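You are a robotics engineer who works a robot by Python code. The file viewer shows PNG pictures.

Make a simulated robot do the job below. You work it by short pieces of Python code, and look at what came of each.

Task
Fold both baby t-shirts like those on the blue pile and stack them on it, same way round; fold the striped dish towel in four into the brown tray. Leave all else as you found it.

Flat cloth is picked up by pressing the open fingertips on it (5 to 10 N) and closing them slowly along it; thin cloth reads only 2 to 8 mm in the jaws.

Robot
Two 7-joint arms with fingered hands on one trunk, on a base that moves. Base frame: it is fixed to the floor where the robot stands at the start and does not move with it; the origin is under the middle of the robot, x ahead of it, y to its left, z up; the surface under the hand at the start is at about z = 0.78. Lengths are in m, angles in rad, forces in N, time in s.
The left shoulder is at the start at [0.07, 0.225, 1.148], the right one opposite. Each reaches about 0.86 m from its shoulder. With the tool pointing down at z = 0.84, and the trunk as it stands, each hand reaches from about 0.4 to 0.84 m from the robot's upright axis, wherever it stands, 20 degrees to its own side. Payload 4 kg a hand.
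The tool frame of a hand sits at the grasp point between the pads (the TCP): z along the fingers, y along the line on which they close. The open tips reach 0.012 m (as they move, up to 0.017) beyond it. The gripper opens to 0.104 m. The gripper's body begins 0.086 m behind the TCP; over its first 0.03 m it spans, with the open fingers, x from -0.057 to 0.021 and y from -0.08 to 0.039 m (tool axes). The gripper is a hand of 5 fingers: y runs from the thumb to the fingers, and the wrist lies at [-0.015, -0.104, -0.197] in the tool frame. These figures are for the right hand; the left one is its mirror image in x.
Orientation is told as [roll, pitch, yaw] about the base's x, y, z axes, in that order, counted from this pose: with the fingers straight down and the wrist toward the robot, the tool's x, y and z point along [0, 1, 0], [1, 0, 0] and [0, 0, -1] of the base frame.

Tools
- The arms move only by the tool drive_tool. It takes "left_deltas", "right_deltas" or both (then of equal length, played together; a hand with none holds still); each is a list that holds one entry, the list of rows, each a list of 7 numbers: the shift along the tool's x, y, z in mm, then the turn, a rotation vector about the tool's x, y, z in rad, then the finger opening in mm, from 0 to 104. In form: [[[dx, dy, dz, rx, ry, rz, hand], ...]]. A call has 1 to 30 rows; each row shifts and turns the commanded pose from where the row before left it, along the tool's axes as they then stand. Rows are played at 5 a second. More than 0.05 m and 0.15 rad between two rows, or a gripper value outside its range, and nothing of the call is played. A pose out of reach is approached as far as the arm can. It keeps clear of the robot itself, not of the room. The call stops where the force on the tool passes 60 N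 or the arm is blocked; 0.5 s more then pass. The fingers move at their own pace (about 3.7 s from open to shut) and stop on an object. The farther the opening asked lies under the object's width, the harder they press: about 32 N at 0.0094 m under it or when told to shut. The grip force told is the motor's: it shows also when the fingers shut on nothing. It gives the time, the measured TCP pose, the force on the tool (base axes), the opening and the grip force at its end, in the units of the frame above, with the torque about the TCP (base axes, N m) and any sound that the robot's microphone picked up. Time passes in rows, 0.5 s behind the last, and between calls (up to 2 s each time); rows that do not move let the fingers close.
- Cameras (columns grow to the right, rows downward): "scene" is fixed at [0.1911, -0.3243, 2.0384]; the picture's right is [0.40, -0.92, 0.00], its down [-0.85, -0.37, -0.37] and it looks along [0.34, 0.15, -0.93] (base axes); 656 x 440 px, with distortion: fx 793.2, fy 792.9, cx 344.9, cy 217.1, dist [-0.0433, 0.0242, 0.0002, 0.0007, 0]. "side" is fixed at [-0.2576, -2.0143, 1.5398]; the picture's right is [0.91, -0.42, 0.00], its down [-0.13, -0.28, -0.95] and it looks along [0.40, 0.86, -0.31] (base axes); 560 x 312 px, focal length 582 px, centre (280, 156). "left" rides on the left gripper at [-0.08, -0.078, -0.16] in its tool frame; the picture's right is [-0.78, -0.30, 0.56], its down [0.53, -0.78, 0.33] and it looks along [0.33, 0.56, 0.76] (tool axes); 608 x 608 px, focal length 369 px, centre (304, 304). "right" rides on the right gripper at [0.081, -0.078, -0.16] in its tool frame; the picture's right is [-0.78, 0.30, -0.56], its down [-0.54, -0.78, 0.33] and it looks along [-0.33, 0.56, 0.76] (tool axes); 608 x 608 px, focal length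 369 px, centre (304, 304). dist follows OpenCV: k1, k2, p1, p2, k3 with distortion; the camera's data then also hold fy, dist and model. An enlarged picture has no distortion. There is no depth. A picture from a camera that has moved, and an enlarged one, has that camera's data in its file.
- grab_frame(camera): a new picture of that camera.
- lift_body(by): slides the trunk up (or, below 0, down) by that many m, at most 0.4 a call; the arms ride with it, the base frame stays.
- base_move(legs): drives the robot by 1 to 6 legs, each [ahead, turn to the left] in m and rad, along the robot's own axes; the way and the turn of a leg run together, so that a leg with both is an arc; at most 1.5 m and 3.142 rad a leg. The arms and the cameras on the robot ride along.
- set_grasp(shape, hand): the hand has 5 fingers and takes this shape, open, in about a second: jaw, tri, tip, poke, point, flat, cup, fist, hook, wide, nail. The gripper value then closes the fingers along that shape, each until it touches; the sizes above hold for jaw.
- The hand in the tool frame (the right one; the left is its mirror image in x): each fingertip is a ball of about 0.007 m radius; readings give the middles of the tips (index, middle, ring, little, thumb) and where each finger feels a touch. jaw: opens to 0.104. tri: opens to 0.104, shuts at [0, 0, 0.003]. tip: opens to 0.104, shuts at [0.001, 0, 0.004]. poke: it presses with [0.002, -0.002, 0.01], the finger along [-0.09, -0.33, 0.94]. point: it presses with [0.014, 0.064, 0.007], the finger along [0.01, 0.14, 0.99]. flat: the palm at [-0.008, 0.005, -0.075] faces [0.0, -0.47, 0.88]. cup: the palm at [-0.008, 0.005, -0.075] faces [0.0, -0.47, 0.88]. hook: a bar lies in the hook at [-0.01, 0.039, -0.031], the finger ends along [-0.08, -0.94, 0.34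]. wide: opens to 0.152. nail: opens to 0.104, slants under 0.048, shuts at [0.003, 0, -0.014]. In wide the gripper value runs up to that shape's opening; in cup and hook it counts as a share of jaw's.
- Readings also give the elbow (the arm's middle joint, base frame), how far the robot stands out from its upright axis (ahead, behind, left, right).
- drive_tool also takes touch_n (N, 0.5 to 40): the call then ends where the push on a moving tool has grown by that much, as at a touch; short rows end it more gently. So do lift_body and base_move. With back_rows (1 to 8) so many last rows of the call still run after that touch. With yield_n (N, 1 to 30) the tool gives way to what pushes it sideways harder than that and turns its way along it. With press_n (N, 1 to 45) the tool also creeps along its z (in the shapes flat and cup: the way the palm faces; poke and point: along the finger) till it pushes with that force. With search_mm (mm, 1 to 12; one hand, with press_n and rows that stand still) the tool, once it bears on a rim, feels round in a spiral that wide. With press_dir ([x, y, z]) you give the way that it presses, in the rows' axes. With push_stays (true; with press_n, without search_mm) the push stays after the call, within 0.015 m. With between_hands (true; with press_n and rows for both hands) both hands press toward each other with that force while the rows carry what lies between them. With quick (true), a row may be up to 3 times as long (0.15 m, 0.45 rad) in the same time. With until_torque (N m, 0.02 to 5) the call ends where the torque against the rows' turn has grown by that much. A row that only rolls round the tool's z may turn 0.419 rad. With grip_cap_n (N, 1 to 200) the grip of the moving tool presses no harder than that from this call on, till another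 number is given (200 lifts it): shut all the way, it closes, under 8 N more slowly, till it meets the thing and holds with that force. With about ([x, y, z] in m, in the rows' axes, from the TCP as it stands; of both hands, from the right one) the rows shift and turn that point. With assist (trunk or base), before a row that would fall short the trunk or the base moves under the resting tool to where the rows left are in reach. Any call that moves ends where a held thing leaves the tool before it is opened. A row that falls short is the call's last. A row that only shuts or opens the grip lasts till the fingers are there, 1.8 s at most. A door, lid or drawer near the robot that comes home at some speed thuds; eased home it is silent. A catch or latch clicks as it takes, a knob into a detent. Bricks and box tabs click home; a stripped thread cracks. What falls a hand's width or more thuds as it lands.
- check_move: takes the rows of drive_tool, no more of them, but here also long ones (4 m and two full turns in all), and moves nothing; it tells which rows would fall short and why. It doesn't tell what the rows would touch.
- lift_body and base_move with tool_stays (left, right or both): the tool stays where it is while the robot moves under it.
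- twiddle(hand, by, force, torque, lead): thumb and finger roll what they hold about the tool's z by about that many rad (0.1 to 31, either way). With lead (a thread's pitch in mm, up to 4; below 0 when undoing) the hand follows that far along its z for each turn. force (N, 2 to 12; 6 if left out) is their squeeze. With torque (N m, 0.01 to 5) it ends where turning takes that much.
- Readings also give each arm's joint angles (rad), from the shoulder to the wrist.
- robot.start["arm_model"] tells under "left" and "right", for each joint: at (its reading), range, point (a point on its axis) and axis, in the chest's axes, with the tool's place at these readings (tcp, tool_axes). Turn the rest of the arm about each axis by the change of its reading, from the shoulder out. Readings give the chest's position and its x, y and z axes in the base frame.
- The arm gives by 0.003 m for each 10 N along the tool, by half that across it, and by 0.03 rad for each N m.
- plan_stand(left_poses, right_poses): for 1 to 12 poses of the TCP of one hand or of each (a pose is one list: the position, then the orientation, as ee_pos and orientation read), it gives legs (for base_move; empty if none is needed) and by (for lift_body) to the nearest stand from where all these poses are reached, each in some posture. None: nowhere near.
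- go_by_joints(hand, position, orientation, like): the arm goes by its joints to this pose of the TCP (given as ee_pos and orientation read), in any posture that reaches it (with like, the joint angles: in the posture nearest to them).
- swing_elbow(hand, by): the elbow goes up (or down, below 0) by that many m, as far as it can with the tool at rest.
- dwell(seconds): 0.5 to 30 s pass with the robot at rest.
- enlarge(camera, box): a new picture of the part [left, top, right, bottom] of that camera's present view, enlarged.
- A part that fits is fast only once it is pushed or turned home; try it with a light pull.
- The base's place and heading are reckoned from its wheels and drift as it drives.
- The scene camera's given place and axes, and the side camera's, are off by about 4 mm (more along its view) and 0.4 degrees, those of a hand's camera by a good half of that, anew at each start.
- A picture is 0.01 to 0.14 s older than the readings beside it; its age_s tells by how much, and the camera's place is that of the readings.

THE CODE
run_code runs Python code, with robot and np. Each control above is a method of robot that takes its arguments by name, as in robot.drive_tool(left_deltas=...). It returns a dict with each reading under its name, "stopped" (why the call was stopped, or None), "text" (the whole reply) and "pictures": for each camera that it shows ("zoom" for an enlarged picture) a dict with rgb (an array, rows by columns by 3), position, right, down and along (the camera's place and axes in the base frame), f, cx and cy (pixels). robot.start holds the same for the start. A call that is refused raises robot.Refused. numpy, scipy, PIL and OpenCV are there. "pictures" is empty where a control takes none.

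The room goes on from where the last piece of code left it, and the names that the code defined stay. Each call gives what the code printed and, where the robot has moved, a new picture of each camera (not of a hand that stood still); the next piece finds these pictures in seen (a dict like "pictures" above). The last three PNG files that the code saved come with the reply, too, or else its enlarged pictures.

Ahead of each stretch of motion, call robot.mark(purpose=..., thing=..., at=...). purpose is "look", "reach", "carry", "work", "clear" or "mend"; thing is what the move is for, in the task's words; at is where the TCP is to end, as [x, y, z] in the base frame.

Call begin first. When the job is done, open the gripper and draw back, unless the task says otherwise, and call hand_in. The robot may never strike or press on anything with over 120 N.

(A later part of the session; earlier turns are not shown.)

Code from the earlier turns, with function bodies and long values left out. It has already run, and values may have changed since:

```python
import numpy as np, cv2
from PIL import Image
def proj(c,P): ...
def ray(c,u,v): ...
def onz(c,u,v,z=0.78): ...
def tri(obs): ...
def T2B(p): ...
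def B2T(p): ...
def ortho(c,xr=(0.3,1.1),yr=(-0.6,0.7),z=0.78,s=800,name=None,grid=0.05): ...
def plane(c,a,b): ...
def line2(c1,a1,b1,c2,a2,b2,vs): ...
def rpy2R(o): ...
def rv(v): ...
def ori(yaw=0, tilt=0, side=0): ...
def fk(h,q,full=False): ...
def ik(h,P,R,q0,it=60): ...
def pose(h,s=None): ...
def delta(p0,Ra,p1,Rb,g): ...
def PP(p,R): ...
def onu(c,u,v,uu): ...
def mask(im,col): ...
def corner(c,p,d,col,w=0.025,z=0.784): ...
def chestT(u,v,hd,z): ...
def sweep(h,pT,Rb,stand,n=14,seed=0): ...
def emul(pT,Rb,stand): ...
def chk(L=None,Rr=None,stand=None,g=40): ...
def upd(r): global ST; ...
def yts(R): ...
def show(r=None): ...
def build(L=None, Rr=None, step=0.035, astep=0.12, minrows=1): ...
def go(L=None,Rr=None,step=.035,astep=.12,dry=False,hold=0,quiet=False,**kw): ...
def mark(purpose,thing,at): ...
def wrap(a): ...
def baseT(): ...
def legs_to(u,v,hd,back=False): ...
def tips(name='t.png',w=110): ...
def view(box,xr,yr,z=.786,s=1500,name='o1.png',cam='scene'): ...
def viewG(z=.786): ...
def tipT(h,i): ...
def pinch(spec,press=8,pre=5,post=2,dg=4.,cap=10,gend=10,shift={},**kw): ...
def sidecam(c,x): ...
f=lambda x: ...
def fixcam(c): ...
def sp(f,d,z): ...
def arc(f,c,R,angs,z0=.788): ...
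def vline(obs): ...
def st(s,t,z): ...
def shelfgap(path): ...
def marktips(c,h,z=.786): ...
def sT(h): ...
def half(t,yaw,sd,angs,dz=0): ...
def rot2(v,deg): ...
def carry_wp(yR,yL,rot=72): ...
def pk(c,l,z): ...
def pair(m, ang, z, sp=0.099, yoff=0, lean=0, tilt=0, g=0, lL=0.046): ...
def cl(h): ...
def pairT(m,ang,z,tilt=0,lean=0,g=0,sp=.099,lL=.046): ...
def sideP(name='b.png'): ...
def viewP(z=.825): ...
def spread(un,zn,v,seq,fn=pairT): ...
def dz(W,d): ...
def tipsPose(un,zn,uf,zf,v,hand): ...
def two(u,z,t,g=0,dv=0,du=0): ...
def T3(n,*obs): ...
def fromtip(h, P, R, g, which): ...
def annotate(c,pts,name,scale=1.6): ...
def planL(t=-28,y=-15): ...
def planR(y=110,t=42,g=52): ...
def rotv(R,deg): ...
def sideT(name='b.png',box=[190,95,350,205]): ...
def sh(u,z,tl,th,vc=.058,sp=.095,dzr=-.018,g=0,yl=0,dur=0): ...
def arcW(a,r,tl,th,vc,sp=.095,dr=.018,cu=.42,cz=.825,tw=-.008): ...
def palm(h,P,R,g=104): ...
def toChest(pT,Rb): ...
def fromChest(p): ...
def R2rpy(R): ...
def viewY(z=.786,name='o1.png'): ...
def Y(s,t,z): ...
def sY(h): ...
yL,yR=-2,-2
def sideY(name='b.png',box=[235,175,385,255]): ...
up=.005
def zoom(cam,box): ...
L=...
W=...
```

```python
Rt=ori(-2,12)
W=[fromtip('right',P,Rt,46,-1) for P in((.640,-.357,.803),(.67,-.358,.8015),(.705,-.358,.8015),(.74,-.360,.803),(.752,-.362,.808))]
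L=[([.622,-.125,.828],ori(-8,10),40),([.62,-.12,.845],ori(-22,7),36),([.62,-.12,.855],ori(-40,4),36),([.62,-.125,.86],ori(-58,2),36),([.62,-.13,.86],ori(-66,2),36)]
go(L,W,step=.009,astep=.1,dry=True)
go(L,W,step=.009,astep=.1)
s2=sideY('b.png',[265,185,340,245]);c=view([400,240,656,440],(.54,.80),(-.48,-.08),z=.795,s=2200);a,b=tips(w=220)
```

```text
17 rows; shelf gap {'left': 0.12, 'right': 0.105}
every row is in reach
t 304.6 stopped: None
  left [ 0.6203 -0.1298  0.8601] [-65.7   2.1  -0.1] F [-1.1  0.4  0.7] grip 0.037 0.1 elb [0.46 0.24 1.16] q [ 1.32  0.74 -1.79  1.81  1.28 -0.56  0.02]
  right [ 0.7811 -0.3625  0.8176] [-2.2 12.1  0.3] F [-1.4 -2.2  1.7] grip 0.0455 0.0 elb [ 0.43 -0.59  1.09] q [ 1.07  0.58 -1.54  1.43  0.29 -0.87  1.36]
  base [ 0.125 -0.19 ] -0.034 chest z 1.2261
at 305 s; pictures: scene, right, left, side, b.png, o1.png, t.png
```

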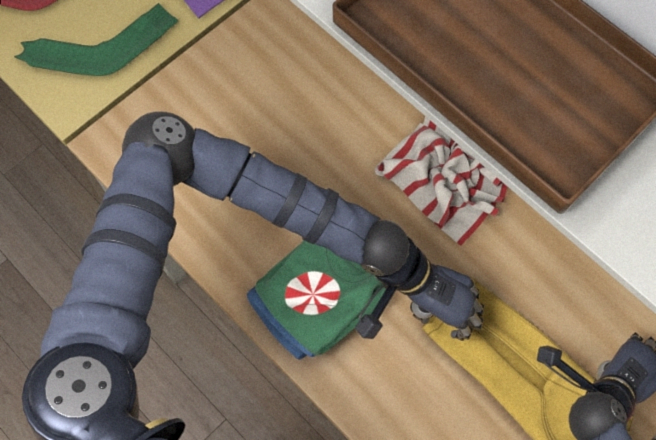

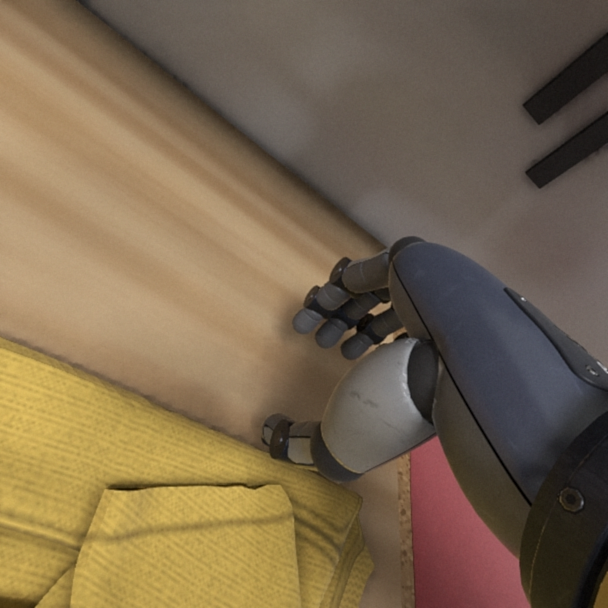

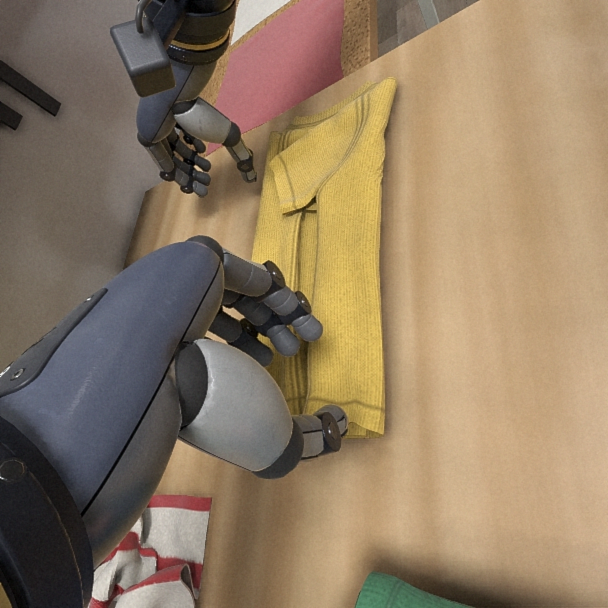

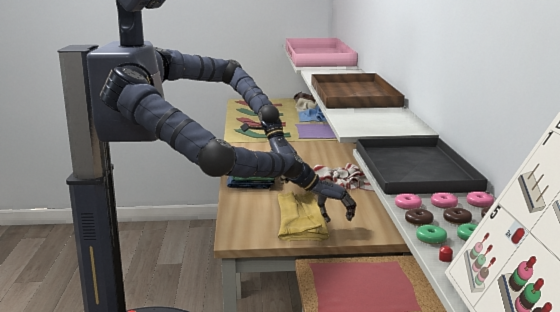

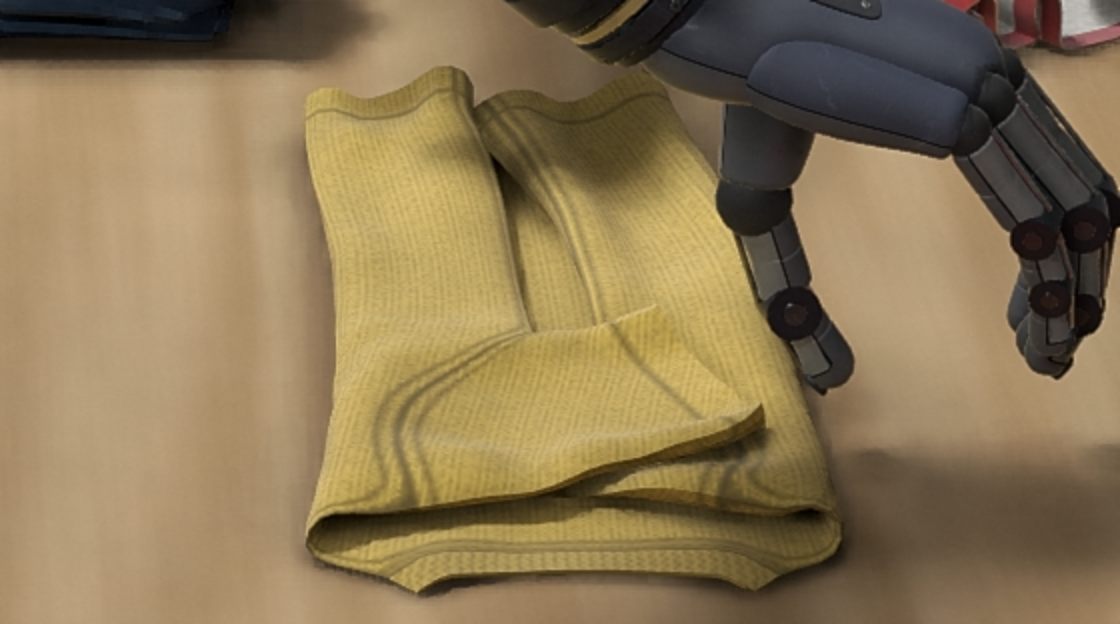

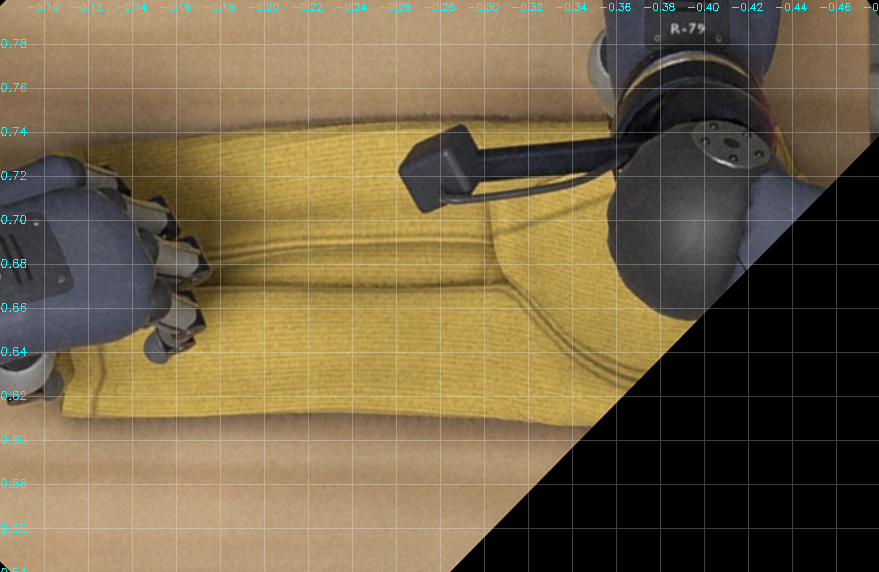

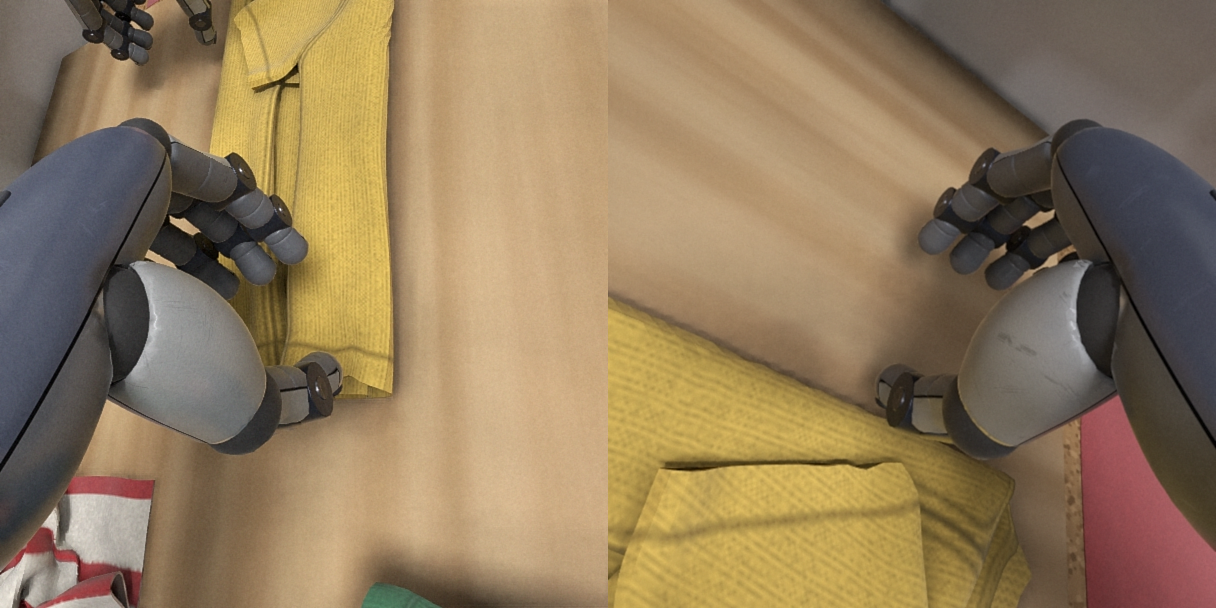

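```python
s3=zoom('side',[330,110,450,190]);Image.fromarray(s3['rgb']).resize((1120,624),Image.BICUBIC).save('b.png')
gl=zoom('left',[230,40,430,240]);ortho(gl,(.56,.78),(-.49,-.33),z=.787,s=3500,name='a.png',grid=.02)
gr=zoom('right',[200,420,420,608]);ortho(gr,(.66,.78),(-.49,-.33),z=.787,s=3500,name='c.png',grid=.02);
def onv(c,u,v,vv):
    d=B2T(ray(c,u,v));p=B2T(np.array(c['position']));return (p+d*(vv-p[1])/d[1]).round(3)
s4=zoom('side',[190,95,350,205])
for vv in(-.48,-.52):print(onv(s4,1033/2,312/2,vv),onv(s4,1033/2,335/2,vv),onv(s4,1052/2,252/2,vv-.02))
print(onv(s4,957/2,240/2,-.475),onv(s4,957/2,270/2,-.475))
```

```text
[ 0.801 -0.48   1.064] [ 0.801 -0.48   1.053] [ 0.805 -0.5    1.099]
[ 0.793 -0.52   1.077] [ 0.794 -0.52   1.066] [ 0.797 -0.54   1.111]
[ 0.765 -0.475  1.099] [ 0.765 -0.475  1.084]
at 305 s; pictures: b.png, a.png, c.png
```

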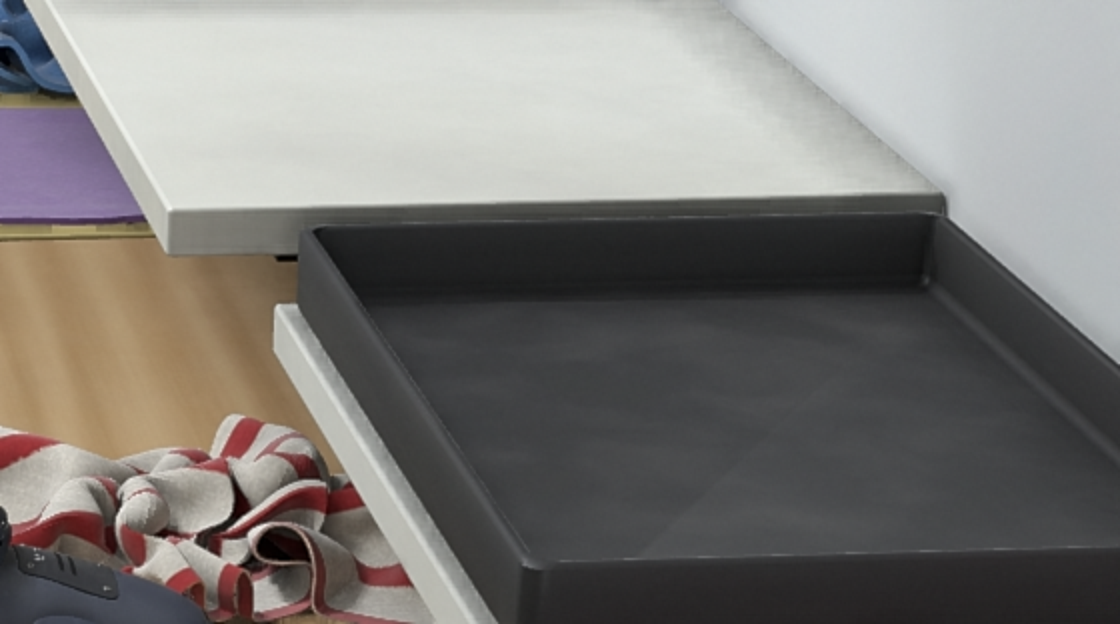

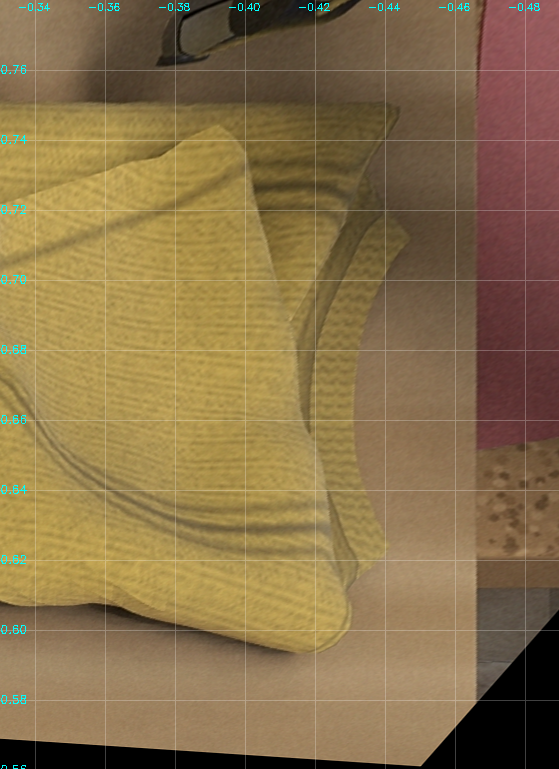

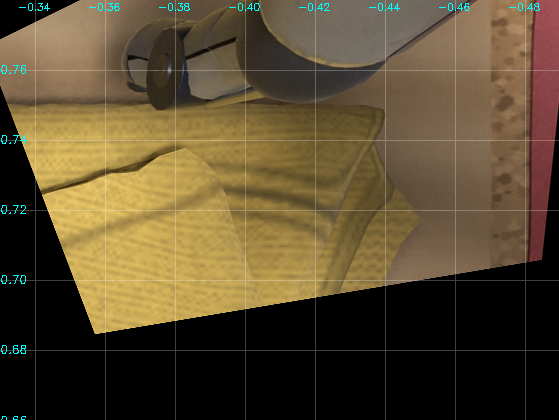

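```python
def yp(u,v,z,a,sp=.104,dl=0,dr=0,tl=0,tr=0,g=0,dzr=0,dur=0):
    l=rot2([-sp/2,0],a)
    return ([u+l[0],v+l[1],z],ori(-92+a+dl,tl),g),([u-l[0]+dur,v-l[1],z+dzr],ori(88+a+dr,tr),g)
La=[([.615,-.22,.86],ori(-80,2),36),([.612,-.33,.85],ori(-92,2),36),([.618,-.401,.825],ori(-92,2),36),([.618,-.403,.806],ori(-92,2),36)]
Ra=[([.745,-.385,.835],ori(30,5),36),([.728,-.408,.835],ori(78,2),36),([.722,-.411,.825],ori(88,2),36),([.722,-.411,.806],ori(88,2),36)]
go(La,Ra,dry=True,astep=.145)
lift=[yp(.668,-.385,.805,0),yp(.655,-.37,.84,0),yp(.635,-.335,.90,-4),yp(.62,-.28,.975,-12),yp(.615,-.21,1.04,-25),yp(.615,-.16,1.09,-42),yp(.62,-.125,1.15,-62,dl=5),yp(.625,-.05,1.175,-80,dl=10),yp(.635,.04,1.17,-88,dl=12)]
lay=[yp(.60,.04,1.13,-88,dl=12),yp(.52,.04,1.09,-88,dl=12),yp(.44,.04,1.03,-88,dl=12),yp(.42,.04,.985,-88,dl=12),yp(.50,.04,.975,-88,dl=12),yp(.56,.04,.92,-88,dl=6),yp(.57,.04,.875,-88,dl=0)]
allp=[(La[-1],Ra[-1])]+lift+lay
print(chk([w[0] for w in allp],[w[1] for w in allp]))
rows,path=build(La+[w[0] for w in lift+lay],Ra+[w[1] for w in lift+lay]);print(shelfgap(path))
for w in lift:print(shelfgap({'left':[(np.array(w[0][0]),w[0][1])],'right':[(np.array(w[1][0]),w[1][1])]}))
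```

```text
14 rows; shelf gap {'left': 0.084, 'right': 0.021}
every row is in reach
every row is in reach
{'left': 0.037, 'right': 0.006}
{'left': 0.099, 'right': 0.041}
{'left': 0.094, 'right': 0.014}
{'left': 0.099, 'right': 0.017}
{'left': 0.102, 'right': 0.024}
{'left': 0.101, 'right': 0.022}
{'left': 0.102, 'right': 0.031}
{'left': 0.125, 'right': 0.059}
{'left': 0.126, 'right': 0.087}
{'left': 0.112, 'right': 0.085}
at 305 s; pictures: scene, side
```

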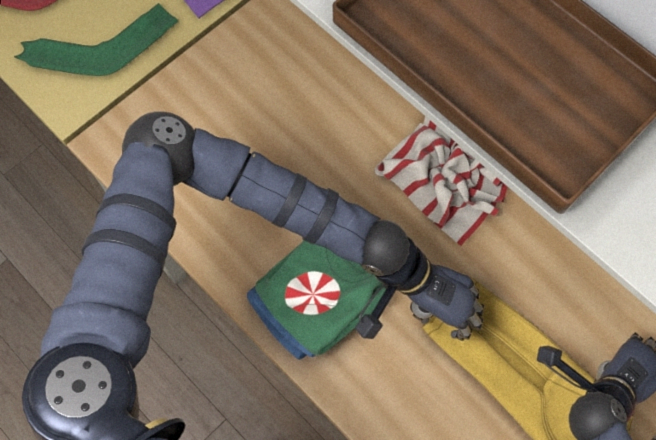

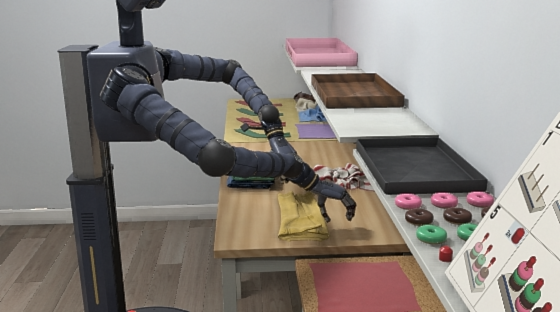

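```python
mark('reach','yellow t-shirt: shoulders',La[-1][0])
go(La,Ra,astep=.145,step=.03)
a,b=tips(w=150);Image.fromarray(np.hstack([marktips(a,'left',.789),marktips(b,'right',.789)])).save('t.png');s2=sideY('b.png',[265,185,340,245])
```

```text
t 308.0 stopped: None
  left [ 0.6162 -0.4029  0.8056] [-92.1   2.1  -0.2] F [-1.2 -0.   1.2] grip 0.037 0.0 elb [ 0.49 -0.03  1.09] q [ 1.13 -0.11 -1.63  0.93  1.66 -0.74 -0.72]
  right [ 0.7222 -0.4116  0.806 ] [88.4  1.9  0.1] F [-1.1 -1.6  0.4] grip 0.0376 0.2 elb [ 0.45 -0.58  1.11] q [ 1.16  0.55 -1.51  0.83  2.15 -1.12 -1.58]
  base [ 0.125 -0.19 ] -0.034 chest z 1.2262
at 308 s; pictures: scene, right, left, side, t.png, b.png
```

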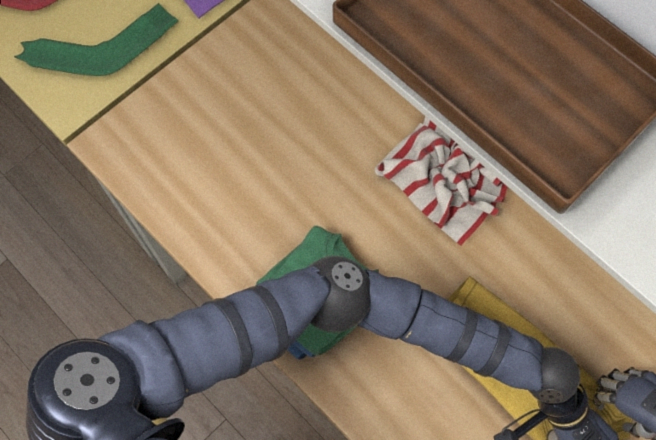

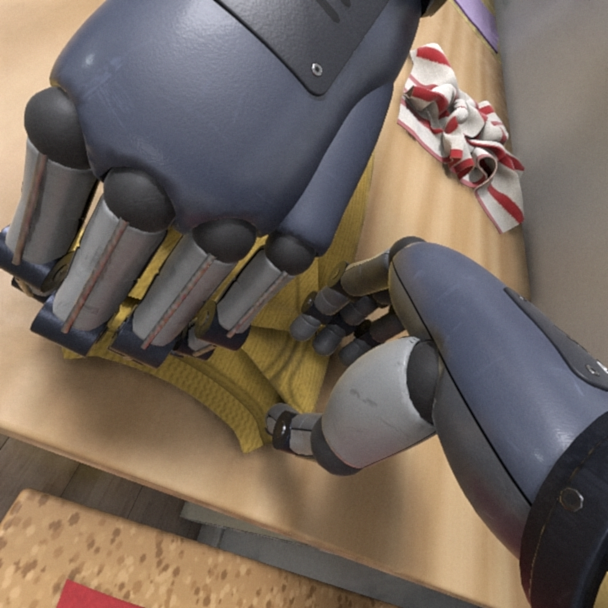

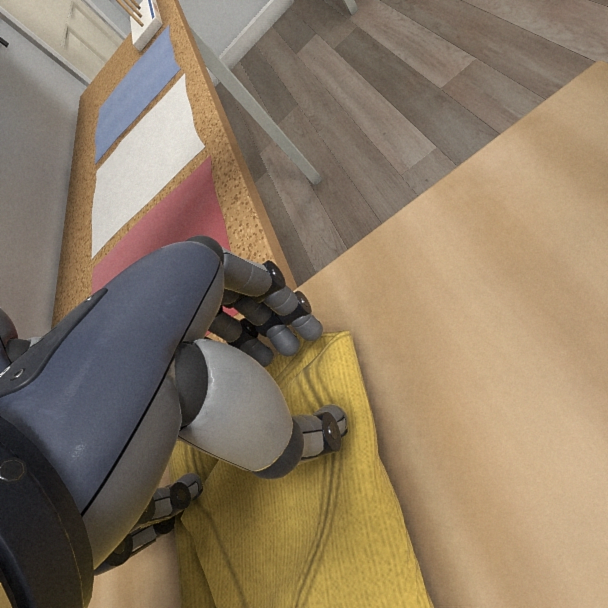

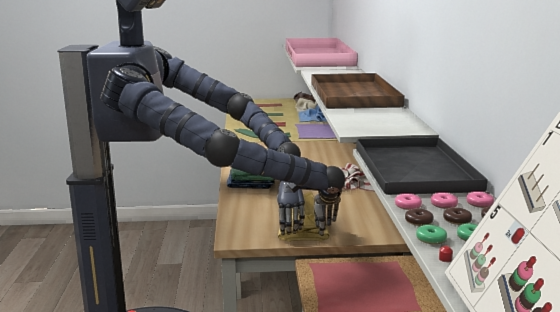

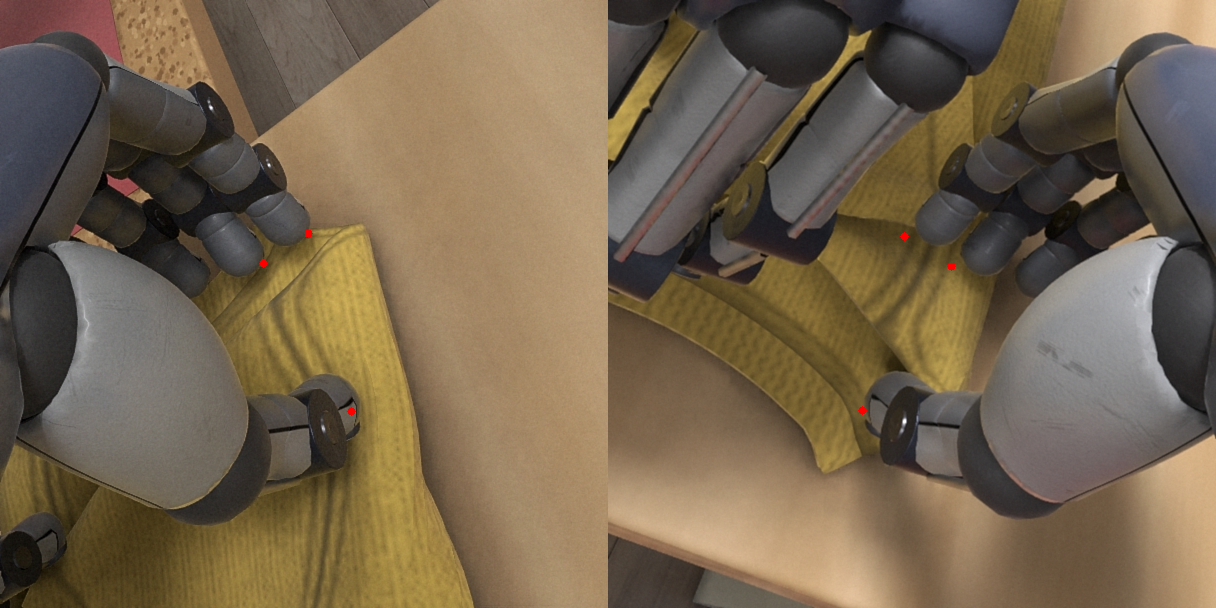

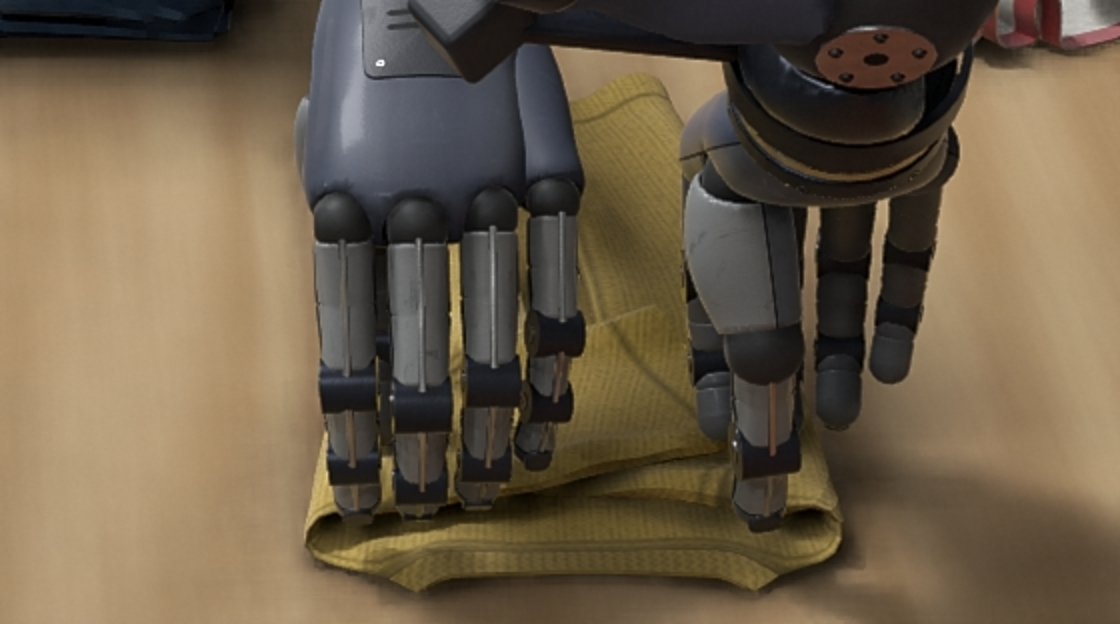

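```python
mark('carry','yellow t-shirt: onto the blue pile',[.635,.09,1.17])
pinch({'left':-1.4,'right':1},pre=6,cap=12,gend=12,shift={'left':[.002,.005,0],'right':[0,.005,0]})
Wp=[yp(.667,-.378,.803+up,0),yp(.655,-.366,.83+up,-2),yp(.642,-.35,.858+up,-5)]
go([w[0] for w in Wp],[w[1] for w in Wp],step=.014)
a,b=tips(w=170);s2=sideY('b.png',[245,165,365,245])
```

```text
t 311.3 stopped: None
  left [ 0.6183 -0.3834  0.7921] [-92.2   2.4  -0.1] F [-0.6 -2.7  7.8] grip 0.0139 12.5 elb [ 0.49 -0.01  1.08] q [ 1.1  -0.06 -1.62  0.95  1.66 -0.73 -0.76]
  right [ 0.7223 -0.394   0.7932] [88.4  2.1 -0.1] F [-0.6 -3.7  8.3] grip 0.0125 11.9 elb [ 0.45 -0.57  1.1 ] q [ 1.13  0.51 -1.5   0.8   2.13 -1.1  -1.58]
  base [ 0.125 -0.19 ] -0.034 chest z 1.2264
left [[-0.0048, 0.0117, 0.003], [0.011, 0.0117, 0.0016], [0.0266, 0.0099, 0.0001], [0.0431, 0.0115, -0.0119], [-0.0005, -0.004, -0.0012]]
right [[0.0058, 0.0099, 0.0019], [-0.0114, 0.0111, 0.0029], [-0.0284, 0.0091, 0.0006], [-0.0433, 0.0113, -0.012], [0.0009, -0.0052, -0.0007]]
t 313.6 stopped: None
  left [ 0.5917 -0.3443  0.8585] [-96.7  -0.4   0. ] F [-1.3  0.  -0.2] grip 0.0059 11.7 elb [0.51 0.04 1.12] q [ 1.25  0.11 -1.66  1.32  1.61 -0.81 -0.56]
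  right [ 0.6939 -0.3543  0.8589] [82.8 -0.4  0.1] F [-0.3 -2.1  0. ] grip 0.0076 11.9 elb [ 0.44 -0.61  1.15] q [ 1.27  0.67 -1.61  1.28  2.   -0.92 -1.11]
  base [ 0.125 -0.19 ] -0.034 chest z 1.2263
at 314 s; pictures: scene, right, left, side, t.png, b.png
```

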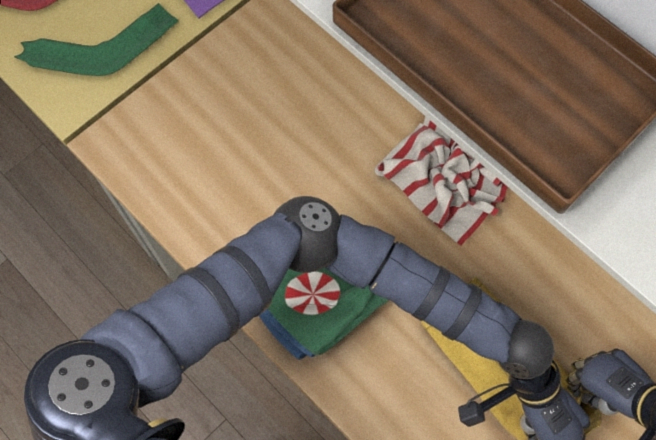

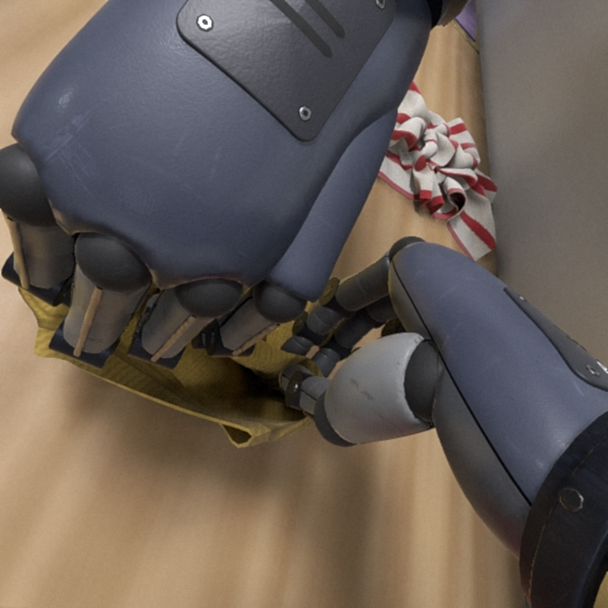

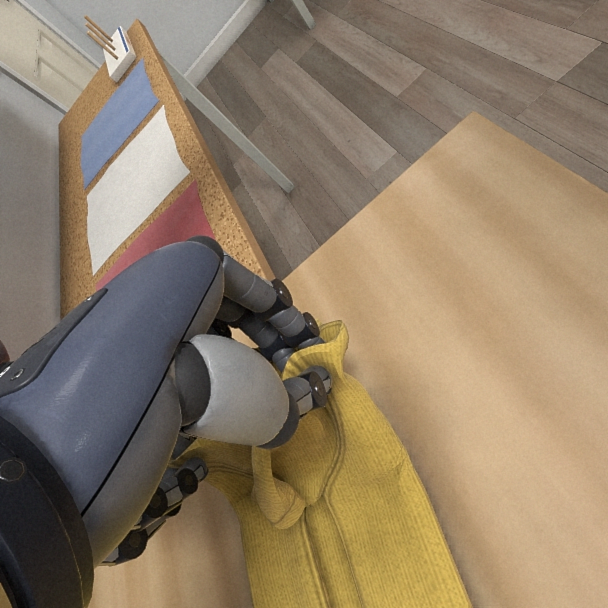

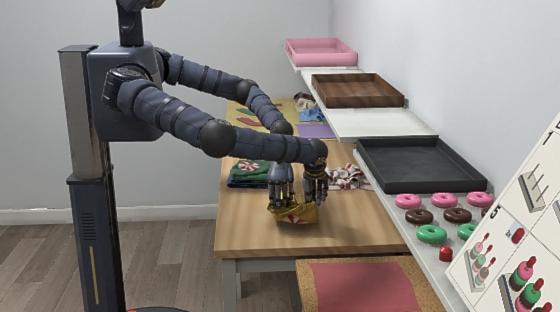

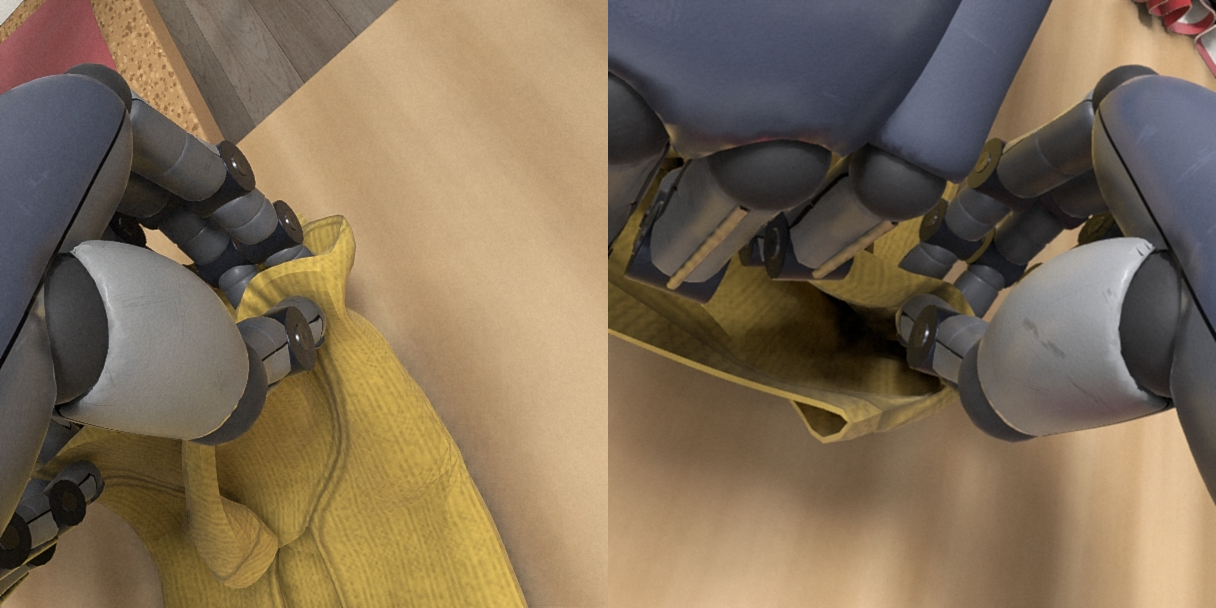

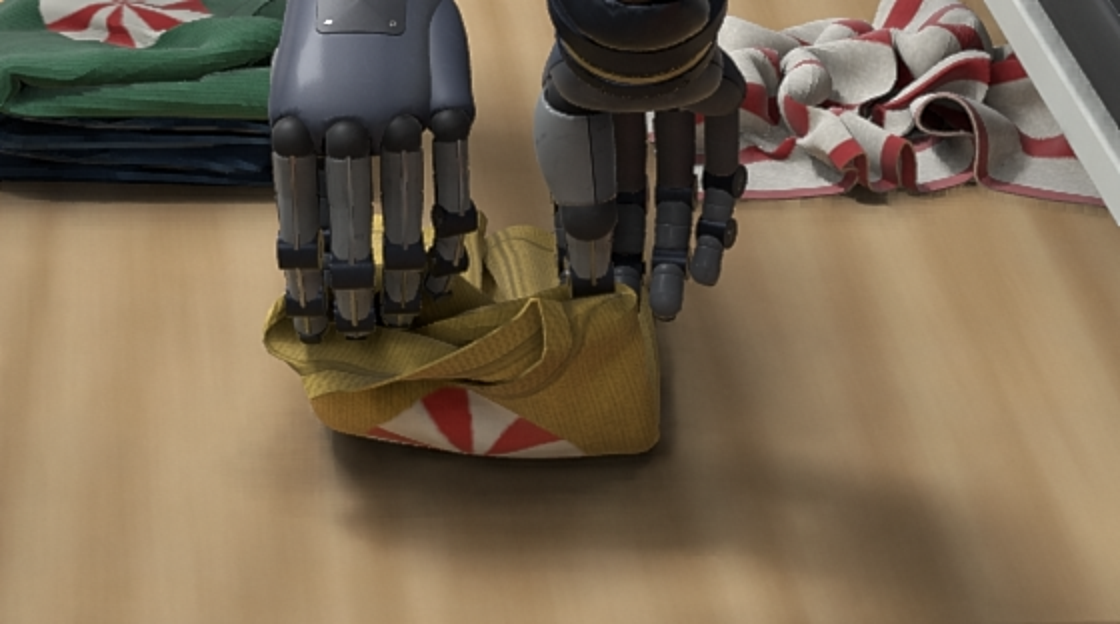

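```python
Wp=[yp(.628,-.325,.90,-9),yp(.617,-.275,.975,-16),yp(.613,-.21,1.04,-28),yp(.615,-.16,1.095,-44),yp(.62,-.125,1.155,-62,dl=5),yp(.63,-.05,1.18,-80,dl=10),yp(.642,.035,1.18,-88,dl=12)]
L=[w[0] for w in Wp];W=[w[1] for w in Wp]
go(L,W,step=.028,astep=.1,dry=True)
rows,path=build(L,W);assert min(shelfgap(path).values())>.01
go(L,W,step=.028,astep=.1)
s2=sideT('b.png',[205,95,345,200]);c=view([250,130,450,370],(.40,.74),(-.1,.2),z=.85,s=2000)
```

```text
25 rows; shelf gap {'left': 0.093, 'right': 0.023}
every row is in reach
t 319.6 stopped: None
  left [0.6412 0.0861 1.1813] [-1.682e+02  1.000e-01 -1.000e-01] F [-1.3  0.6 -1.4] grip 0.0059 11.6 elb [0.45 0.17 1.4 ] q [ 2.25  0.49 -2.47  1.09  2.67 -2.01 -2.58]
  right [ 0.6429 -0.0185  1.181 ] [ 0.2 -0.2  0.1] F [ 1.6 -2.2  2.4] grip 0.0076 11.8 elb [ 0.48 -0.34  1.36] q [ 2.02 -0.2  -1.6   1.27  1.39 -1.5   1.45]
  base [ 0.125 -0.19 ] -0.034 chest z 1.2261
at 321 s; pictures: scene, right, left, side, b.png, o1.png
```

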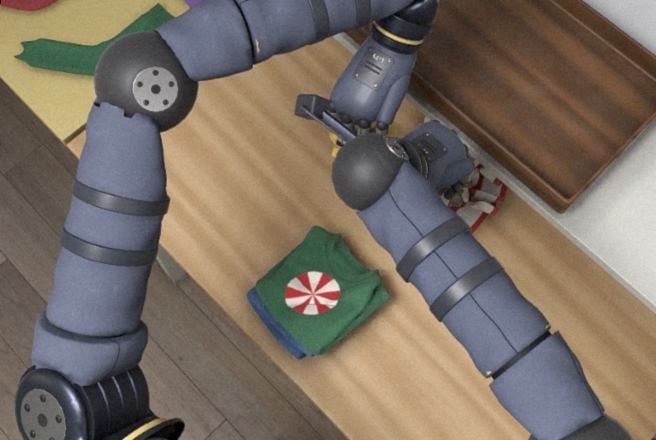

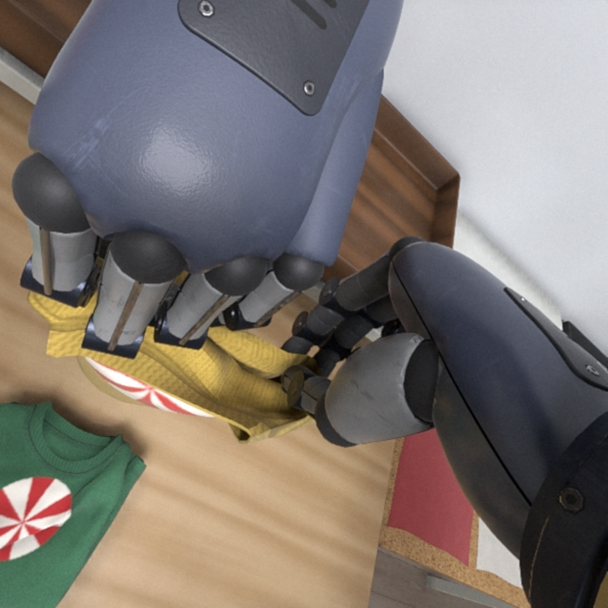

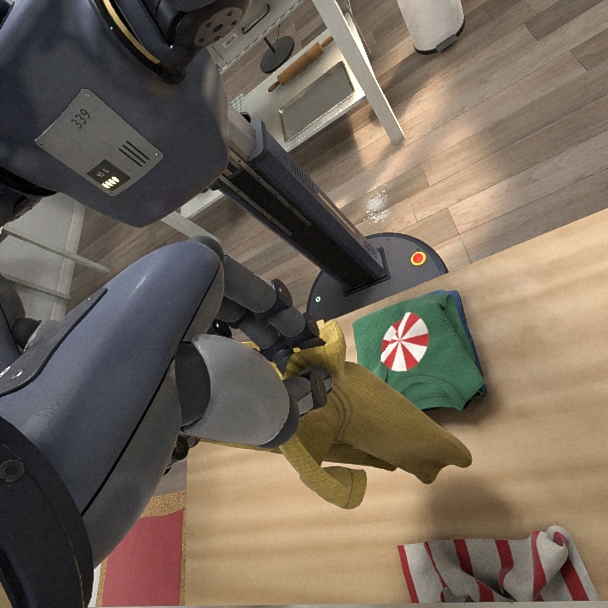

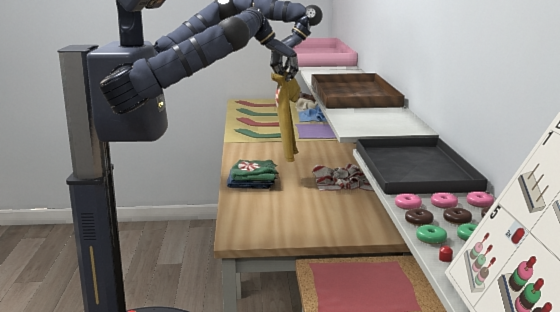

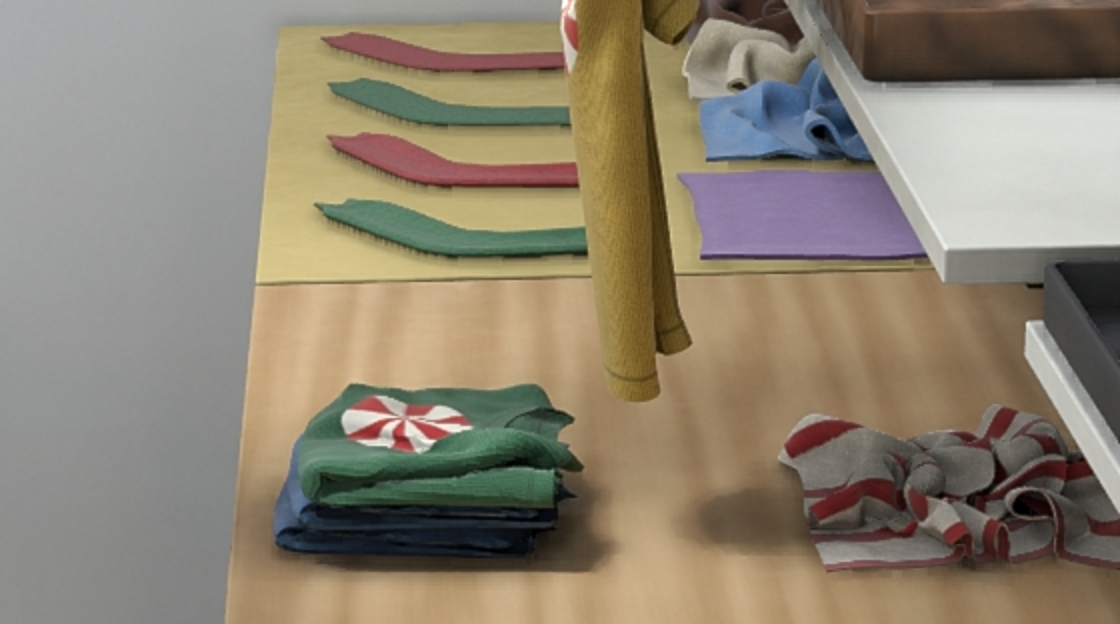

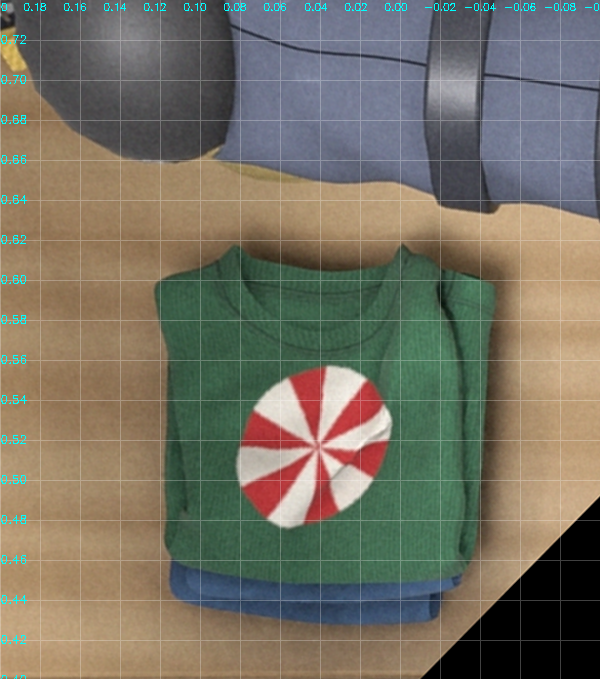

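```python
zl=zoom('left',[260,280,510,530]);s2=zoom('side',[225,130,315,190])
Image.fromarray(zl['rgb']).resize((912,912),Image.BICUBIC).save('a.png');Image.fromarray(s2['rgb']).resize((1120,624),Image.BICUBIC).save('b.png')
zr=zoom('right',[0,280,330,608]);Image.fromarray(zr['rgb']).resize((912,912),Image.BICUBIC).save('c.png')
```

```text
at 322 s; pictures: a.png, b.png, c.png
```

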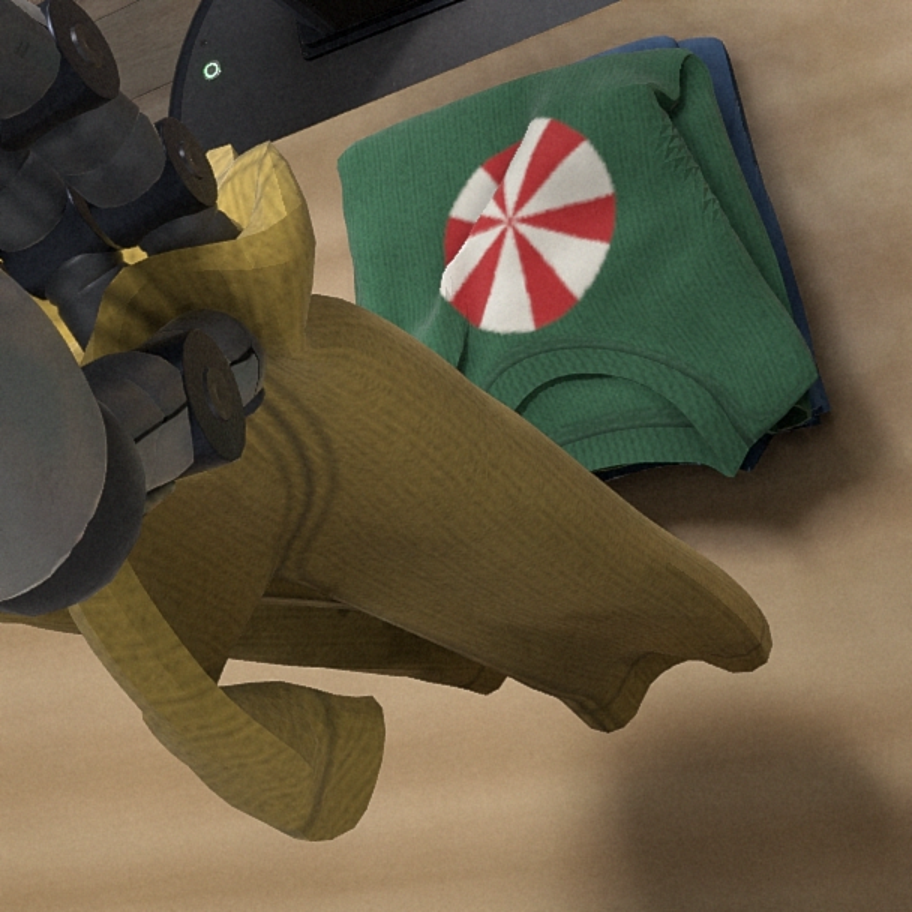

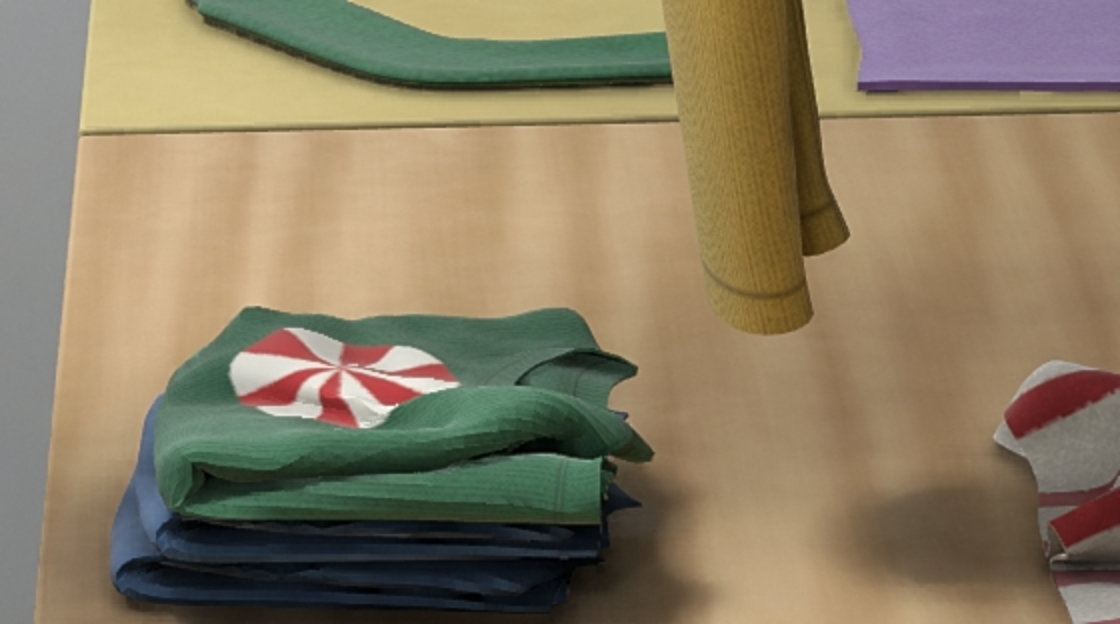

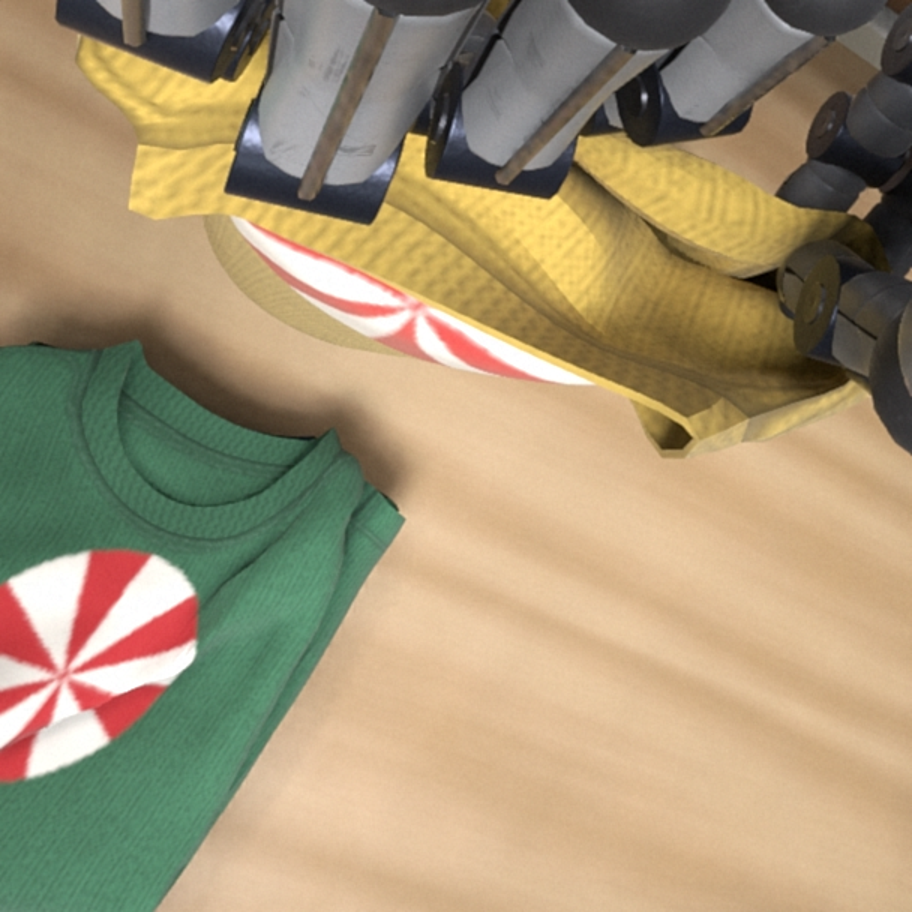

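```python
k=1.5
pL=T3('Lflap',(zl,610/k,730/k),(s2,849/2,237/2))
pR=T3('Rflap',(zl,492/k,693/k),(s2,812/2,318/2))
T3('gprint',(zl,508/k,222/k),(s2,342/2,367/2),(zr,63/k,678/k))
T3('gLneck',(zl,733/k,477/k),(s2,637/2,372/2),(zr,138/k,341/k))
T3('gRneck',(s2,653/2,458/2),(zr,333/k,430/k))
T3('gLsh',(zl,818/k,378/k),(s2,578/2,310/2))
T3('gRhem',(s2,600/2,462/2),(zr,404/k,518/k))
T3('gLfold',(zl,692/k,50/k),(s2,246/2,307/2))
for z in(pL[2],):
    print('Lfold',B2T(onz(zl,770/k,652/k,z)).round(3),'Lflapmid',B2T(onz(zl,690/k,660/k,z)).round(3))
    print('Rfold',B2T(onz(s2,765/2,334/2,z)).round(3),B2T(onz(s2,712/2,315/2,z)).round(3))
gl=robot.grab_frame(camera='left')['pictures']['left']
print(tipT('left',0),tipT('right',0))
```

```text
Lflap [0.6954 0.044  0.8915] [[0.3, 1.5], [-0.9, 0.2]]
Rflap [0.6792 0.004  0.8756] [[0.3, 1.6], [-1.0, 0.2]]
gprint [0.5177 0.0424 0.8493] [[-1.3, 2.9], [-1.2, -0.0], [-3.3, 0.3]]
gLneck [0.6242 0.0889 0.8284] [[-1.6, 2.8], [0.6, 0.0], [-3.8, 1.5]]
gRneck [0.6251 0.0027 0.8266] [[0.5, 0.1], [-0.4, 0.5]]
gLsh [0.6024 0.1284 0.8396] [[1.2, 4.2], [-2.8, -0.4]]
gRhem [ 0.6044 -0.0399  0.8411] [[-0.3, 0.2], [0.1, -0.4]]
gLfold [0.4796 0.1277 0.846 ] [[2.5, 8.7], [-6.4, -2.6]]
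Lfold [0.682 0.096 0.891] Lflapmid [0.68  0.073 0.891]
Rfold [ 0.659 -0.059  0.891] [ 0.643 -0.037  0.891]
[0.62863791 0.08955321 1.17683502] [ 0.65379525 -0.01162524  1.17818092]
at 322 s; pictures: none, as the robot has not moved
```

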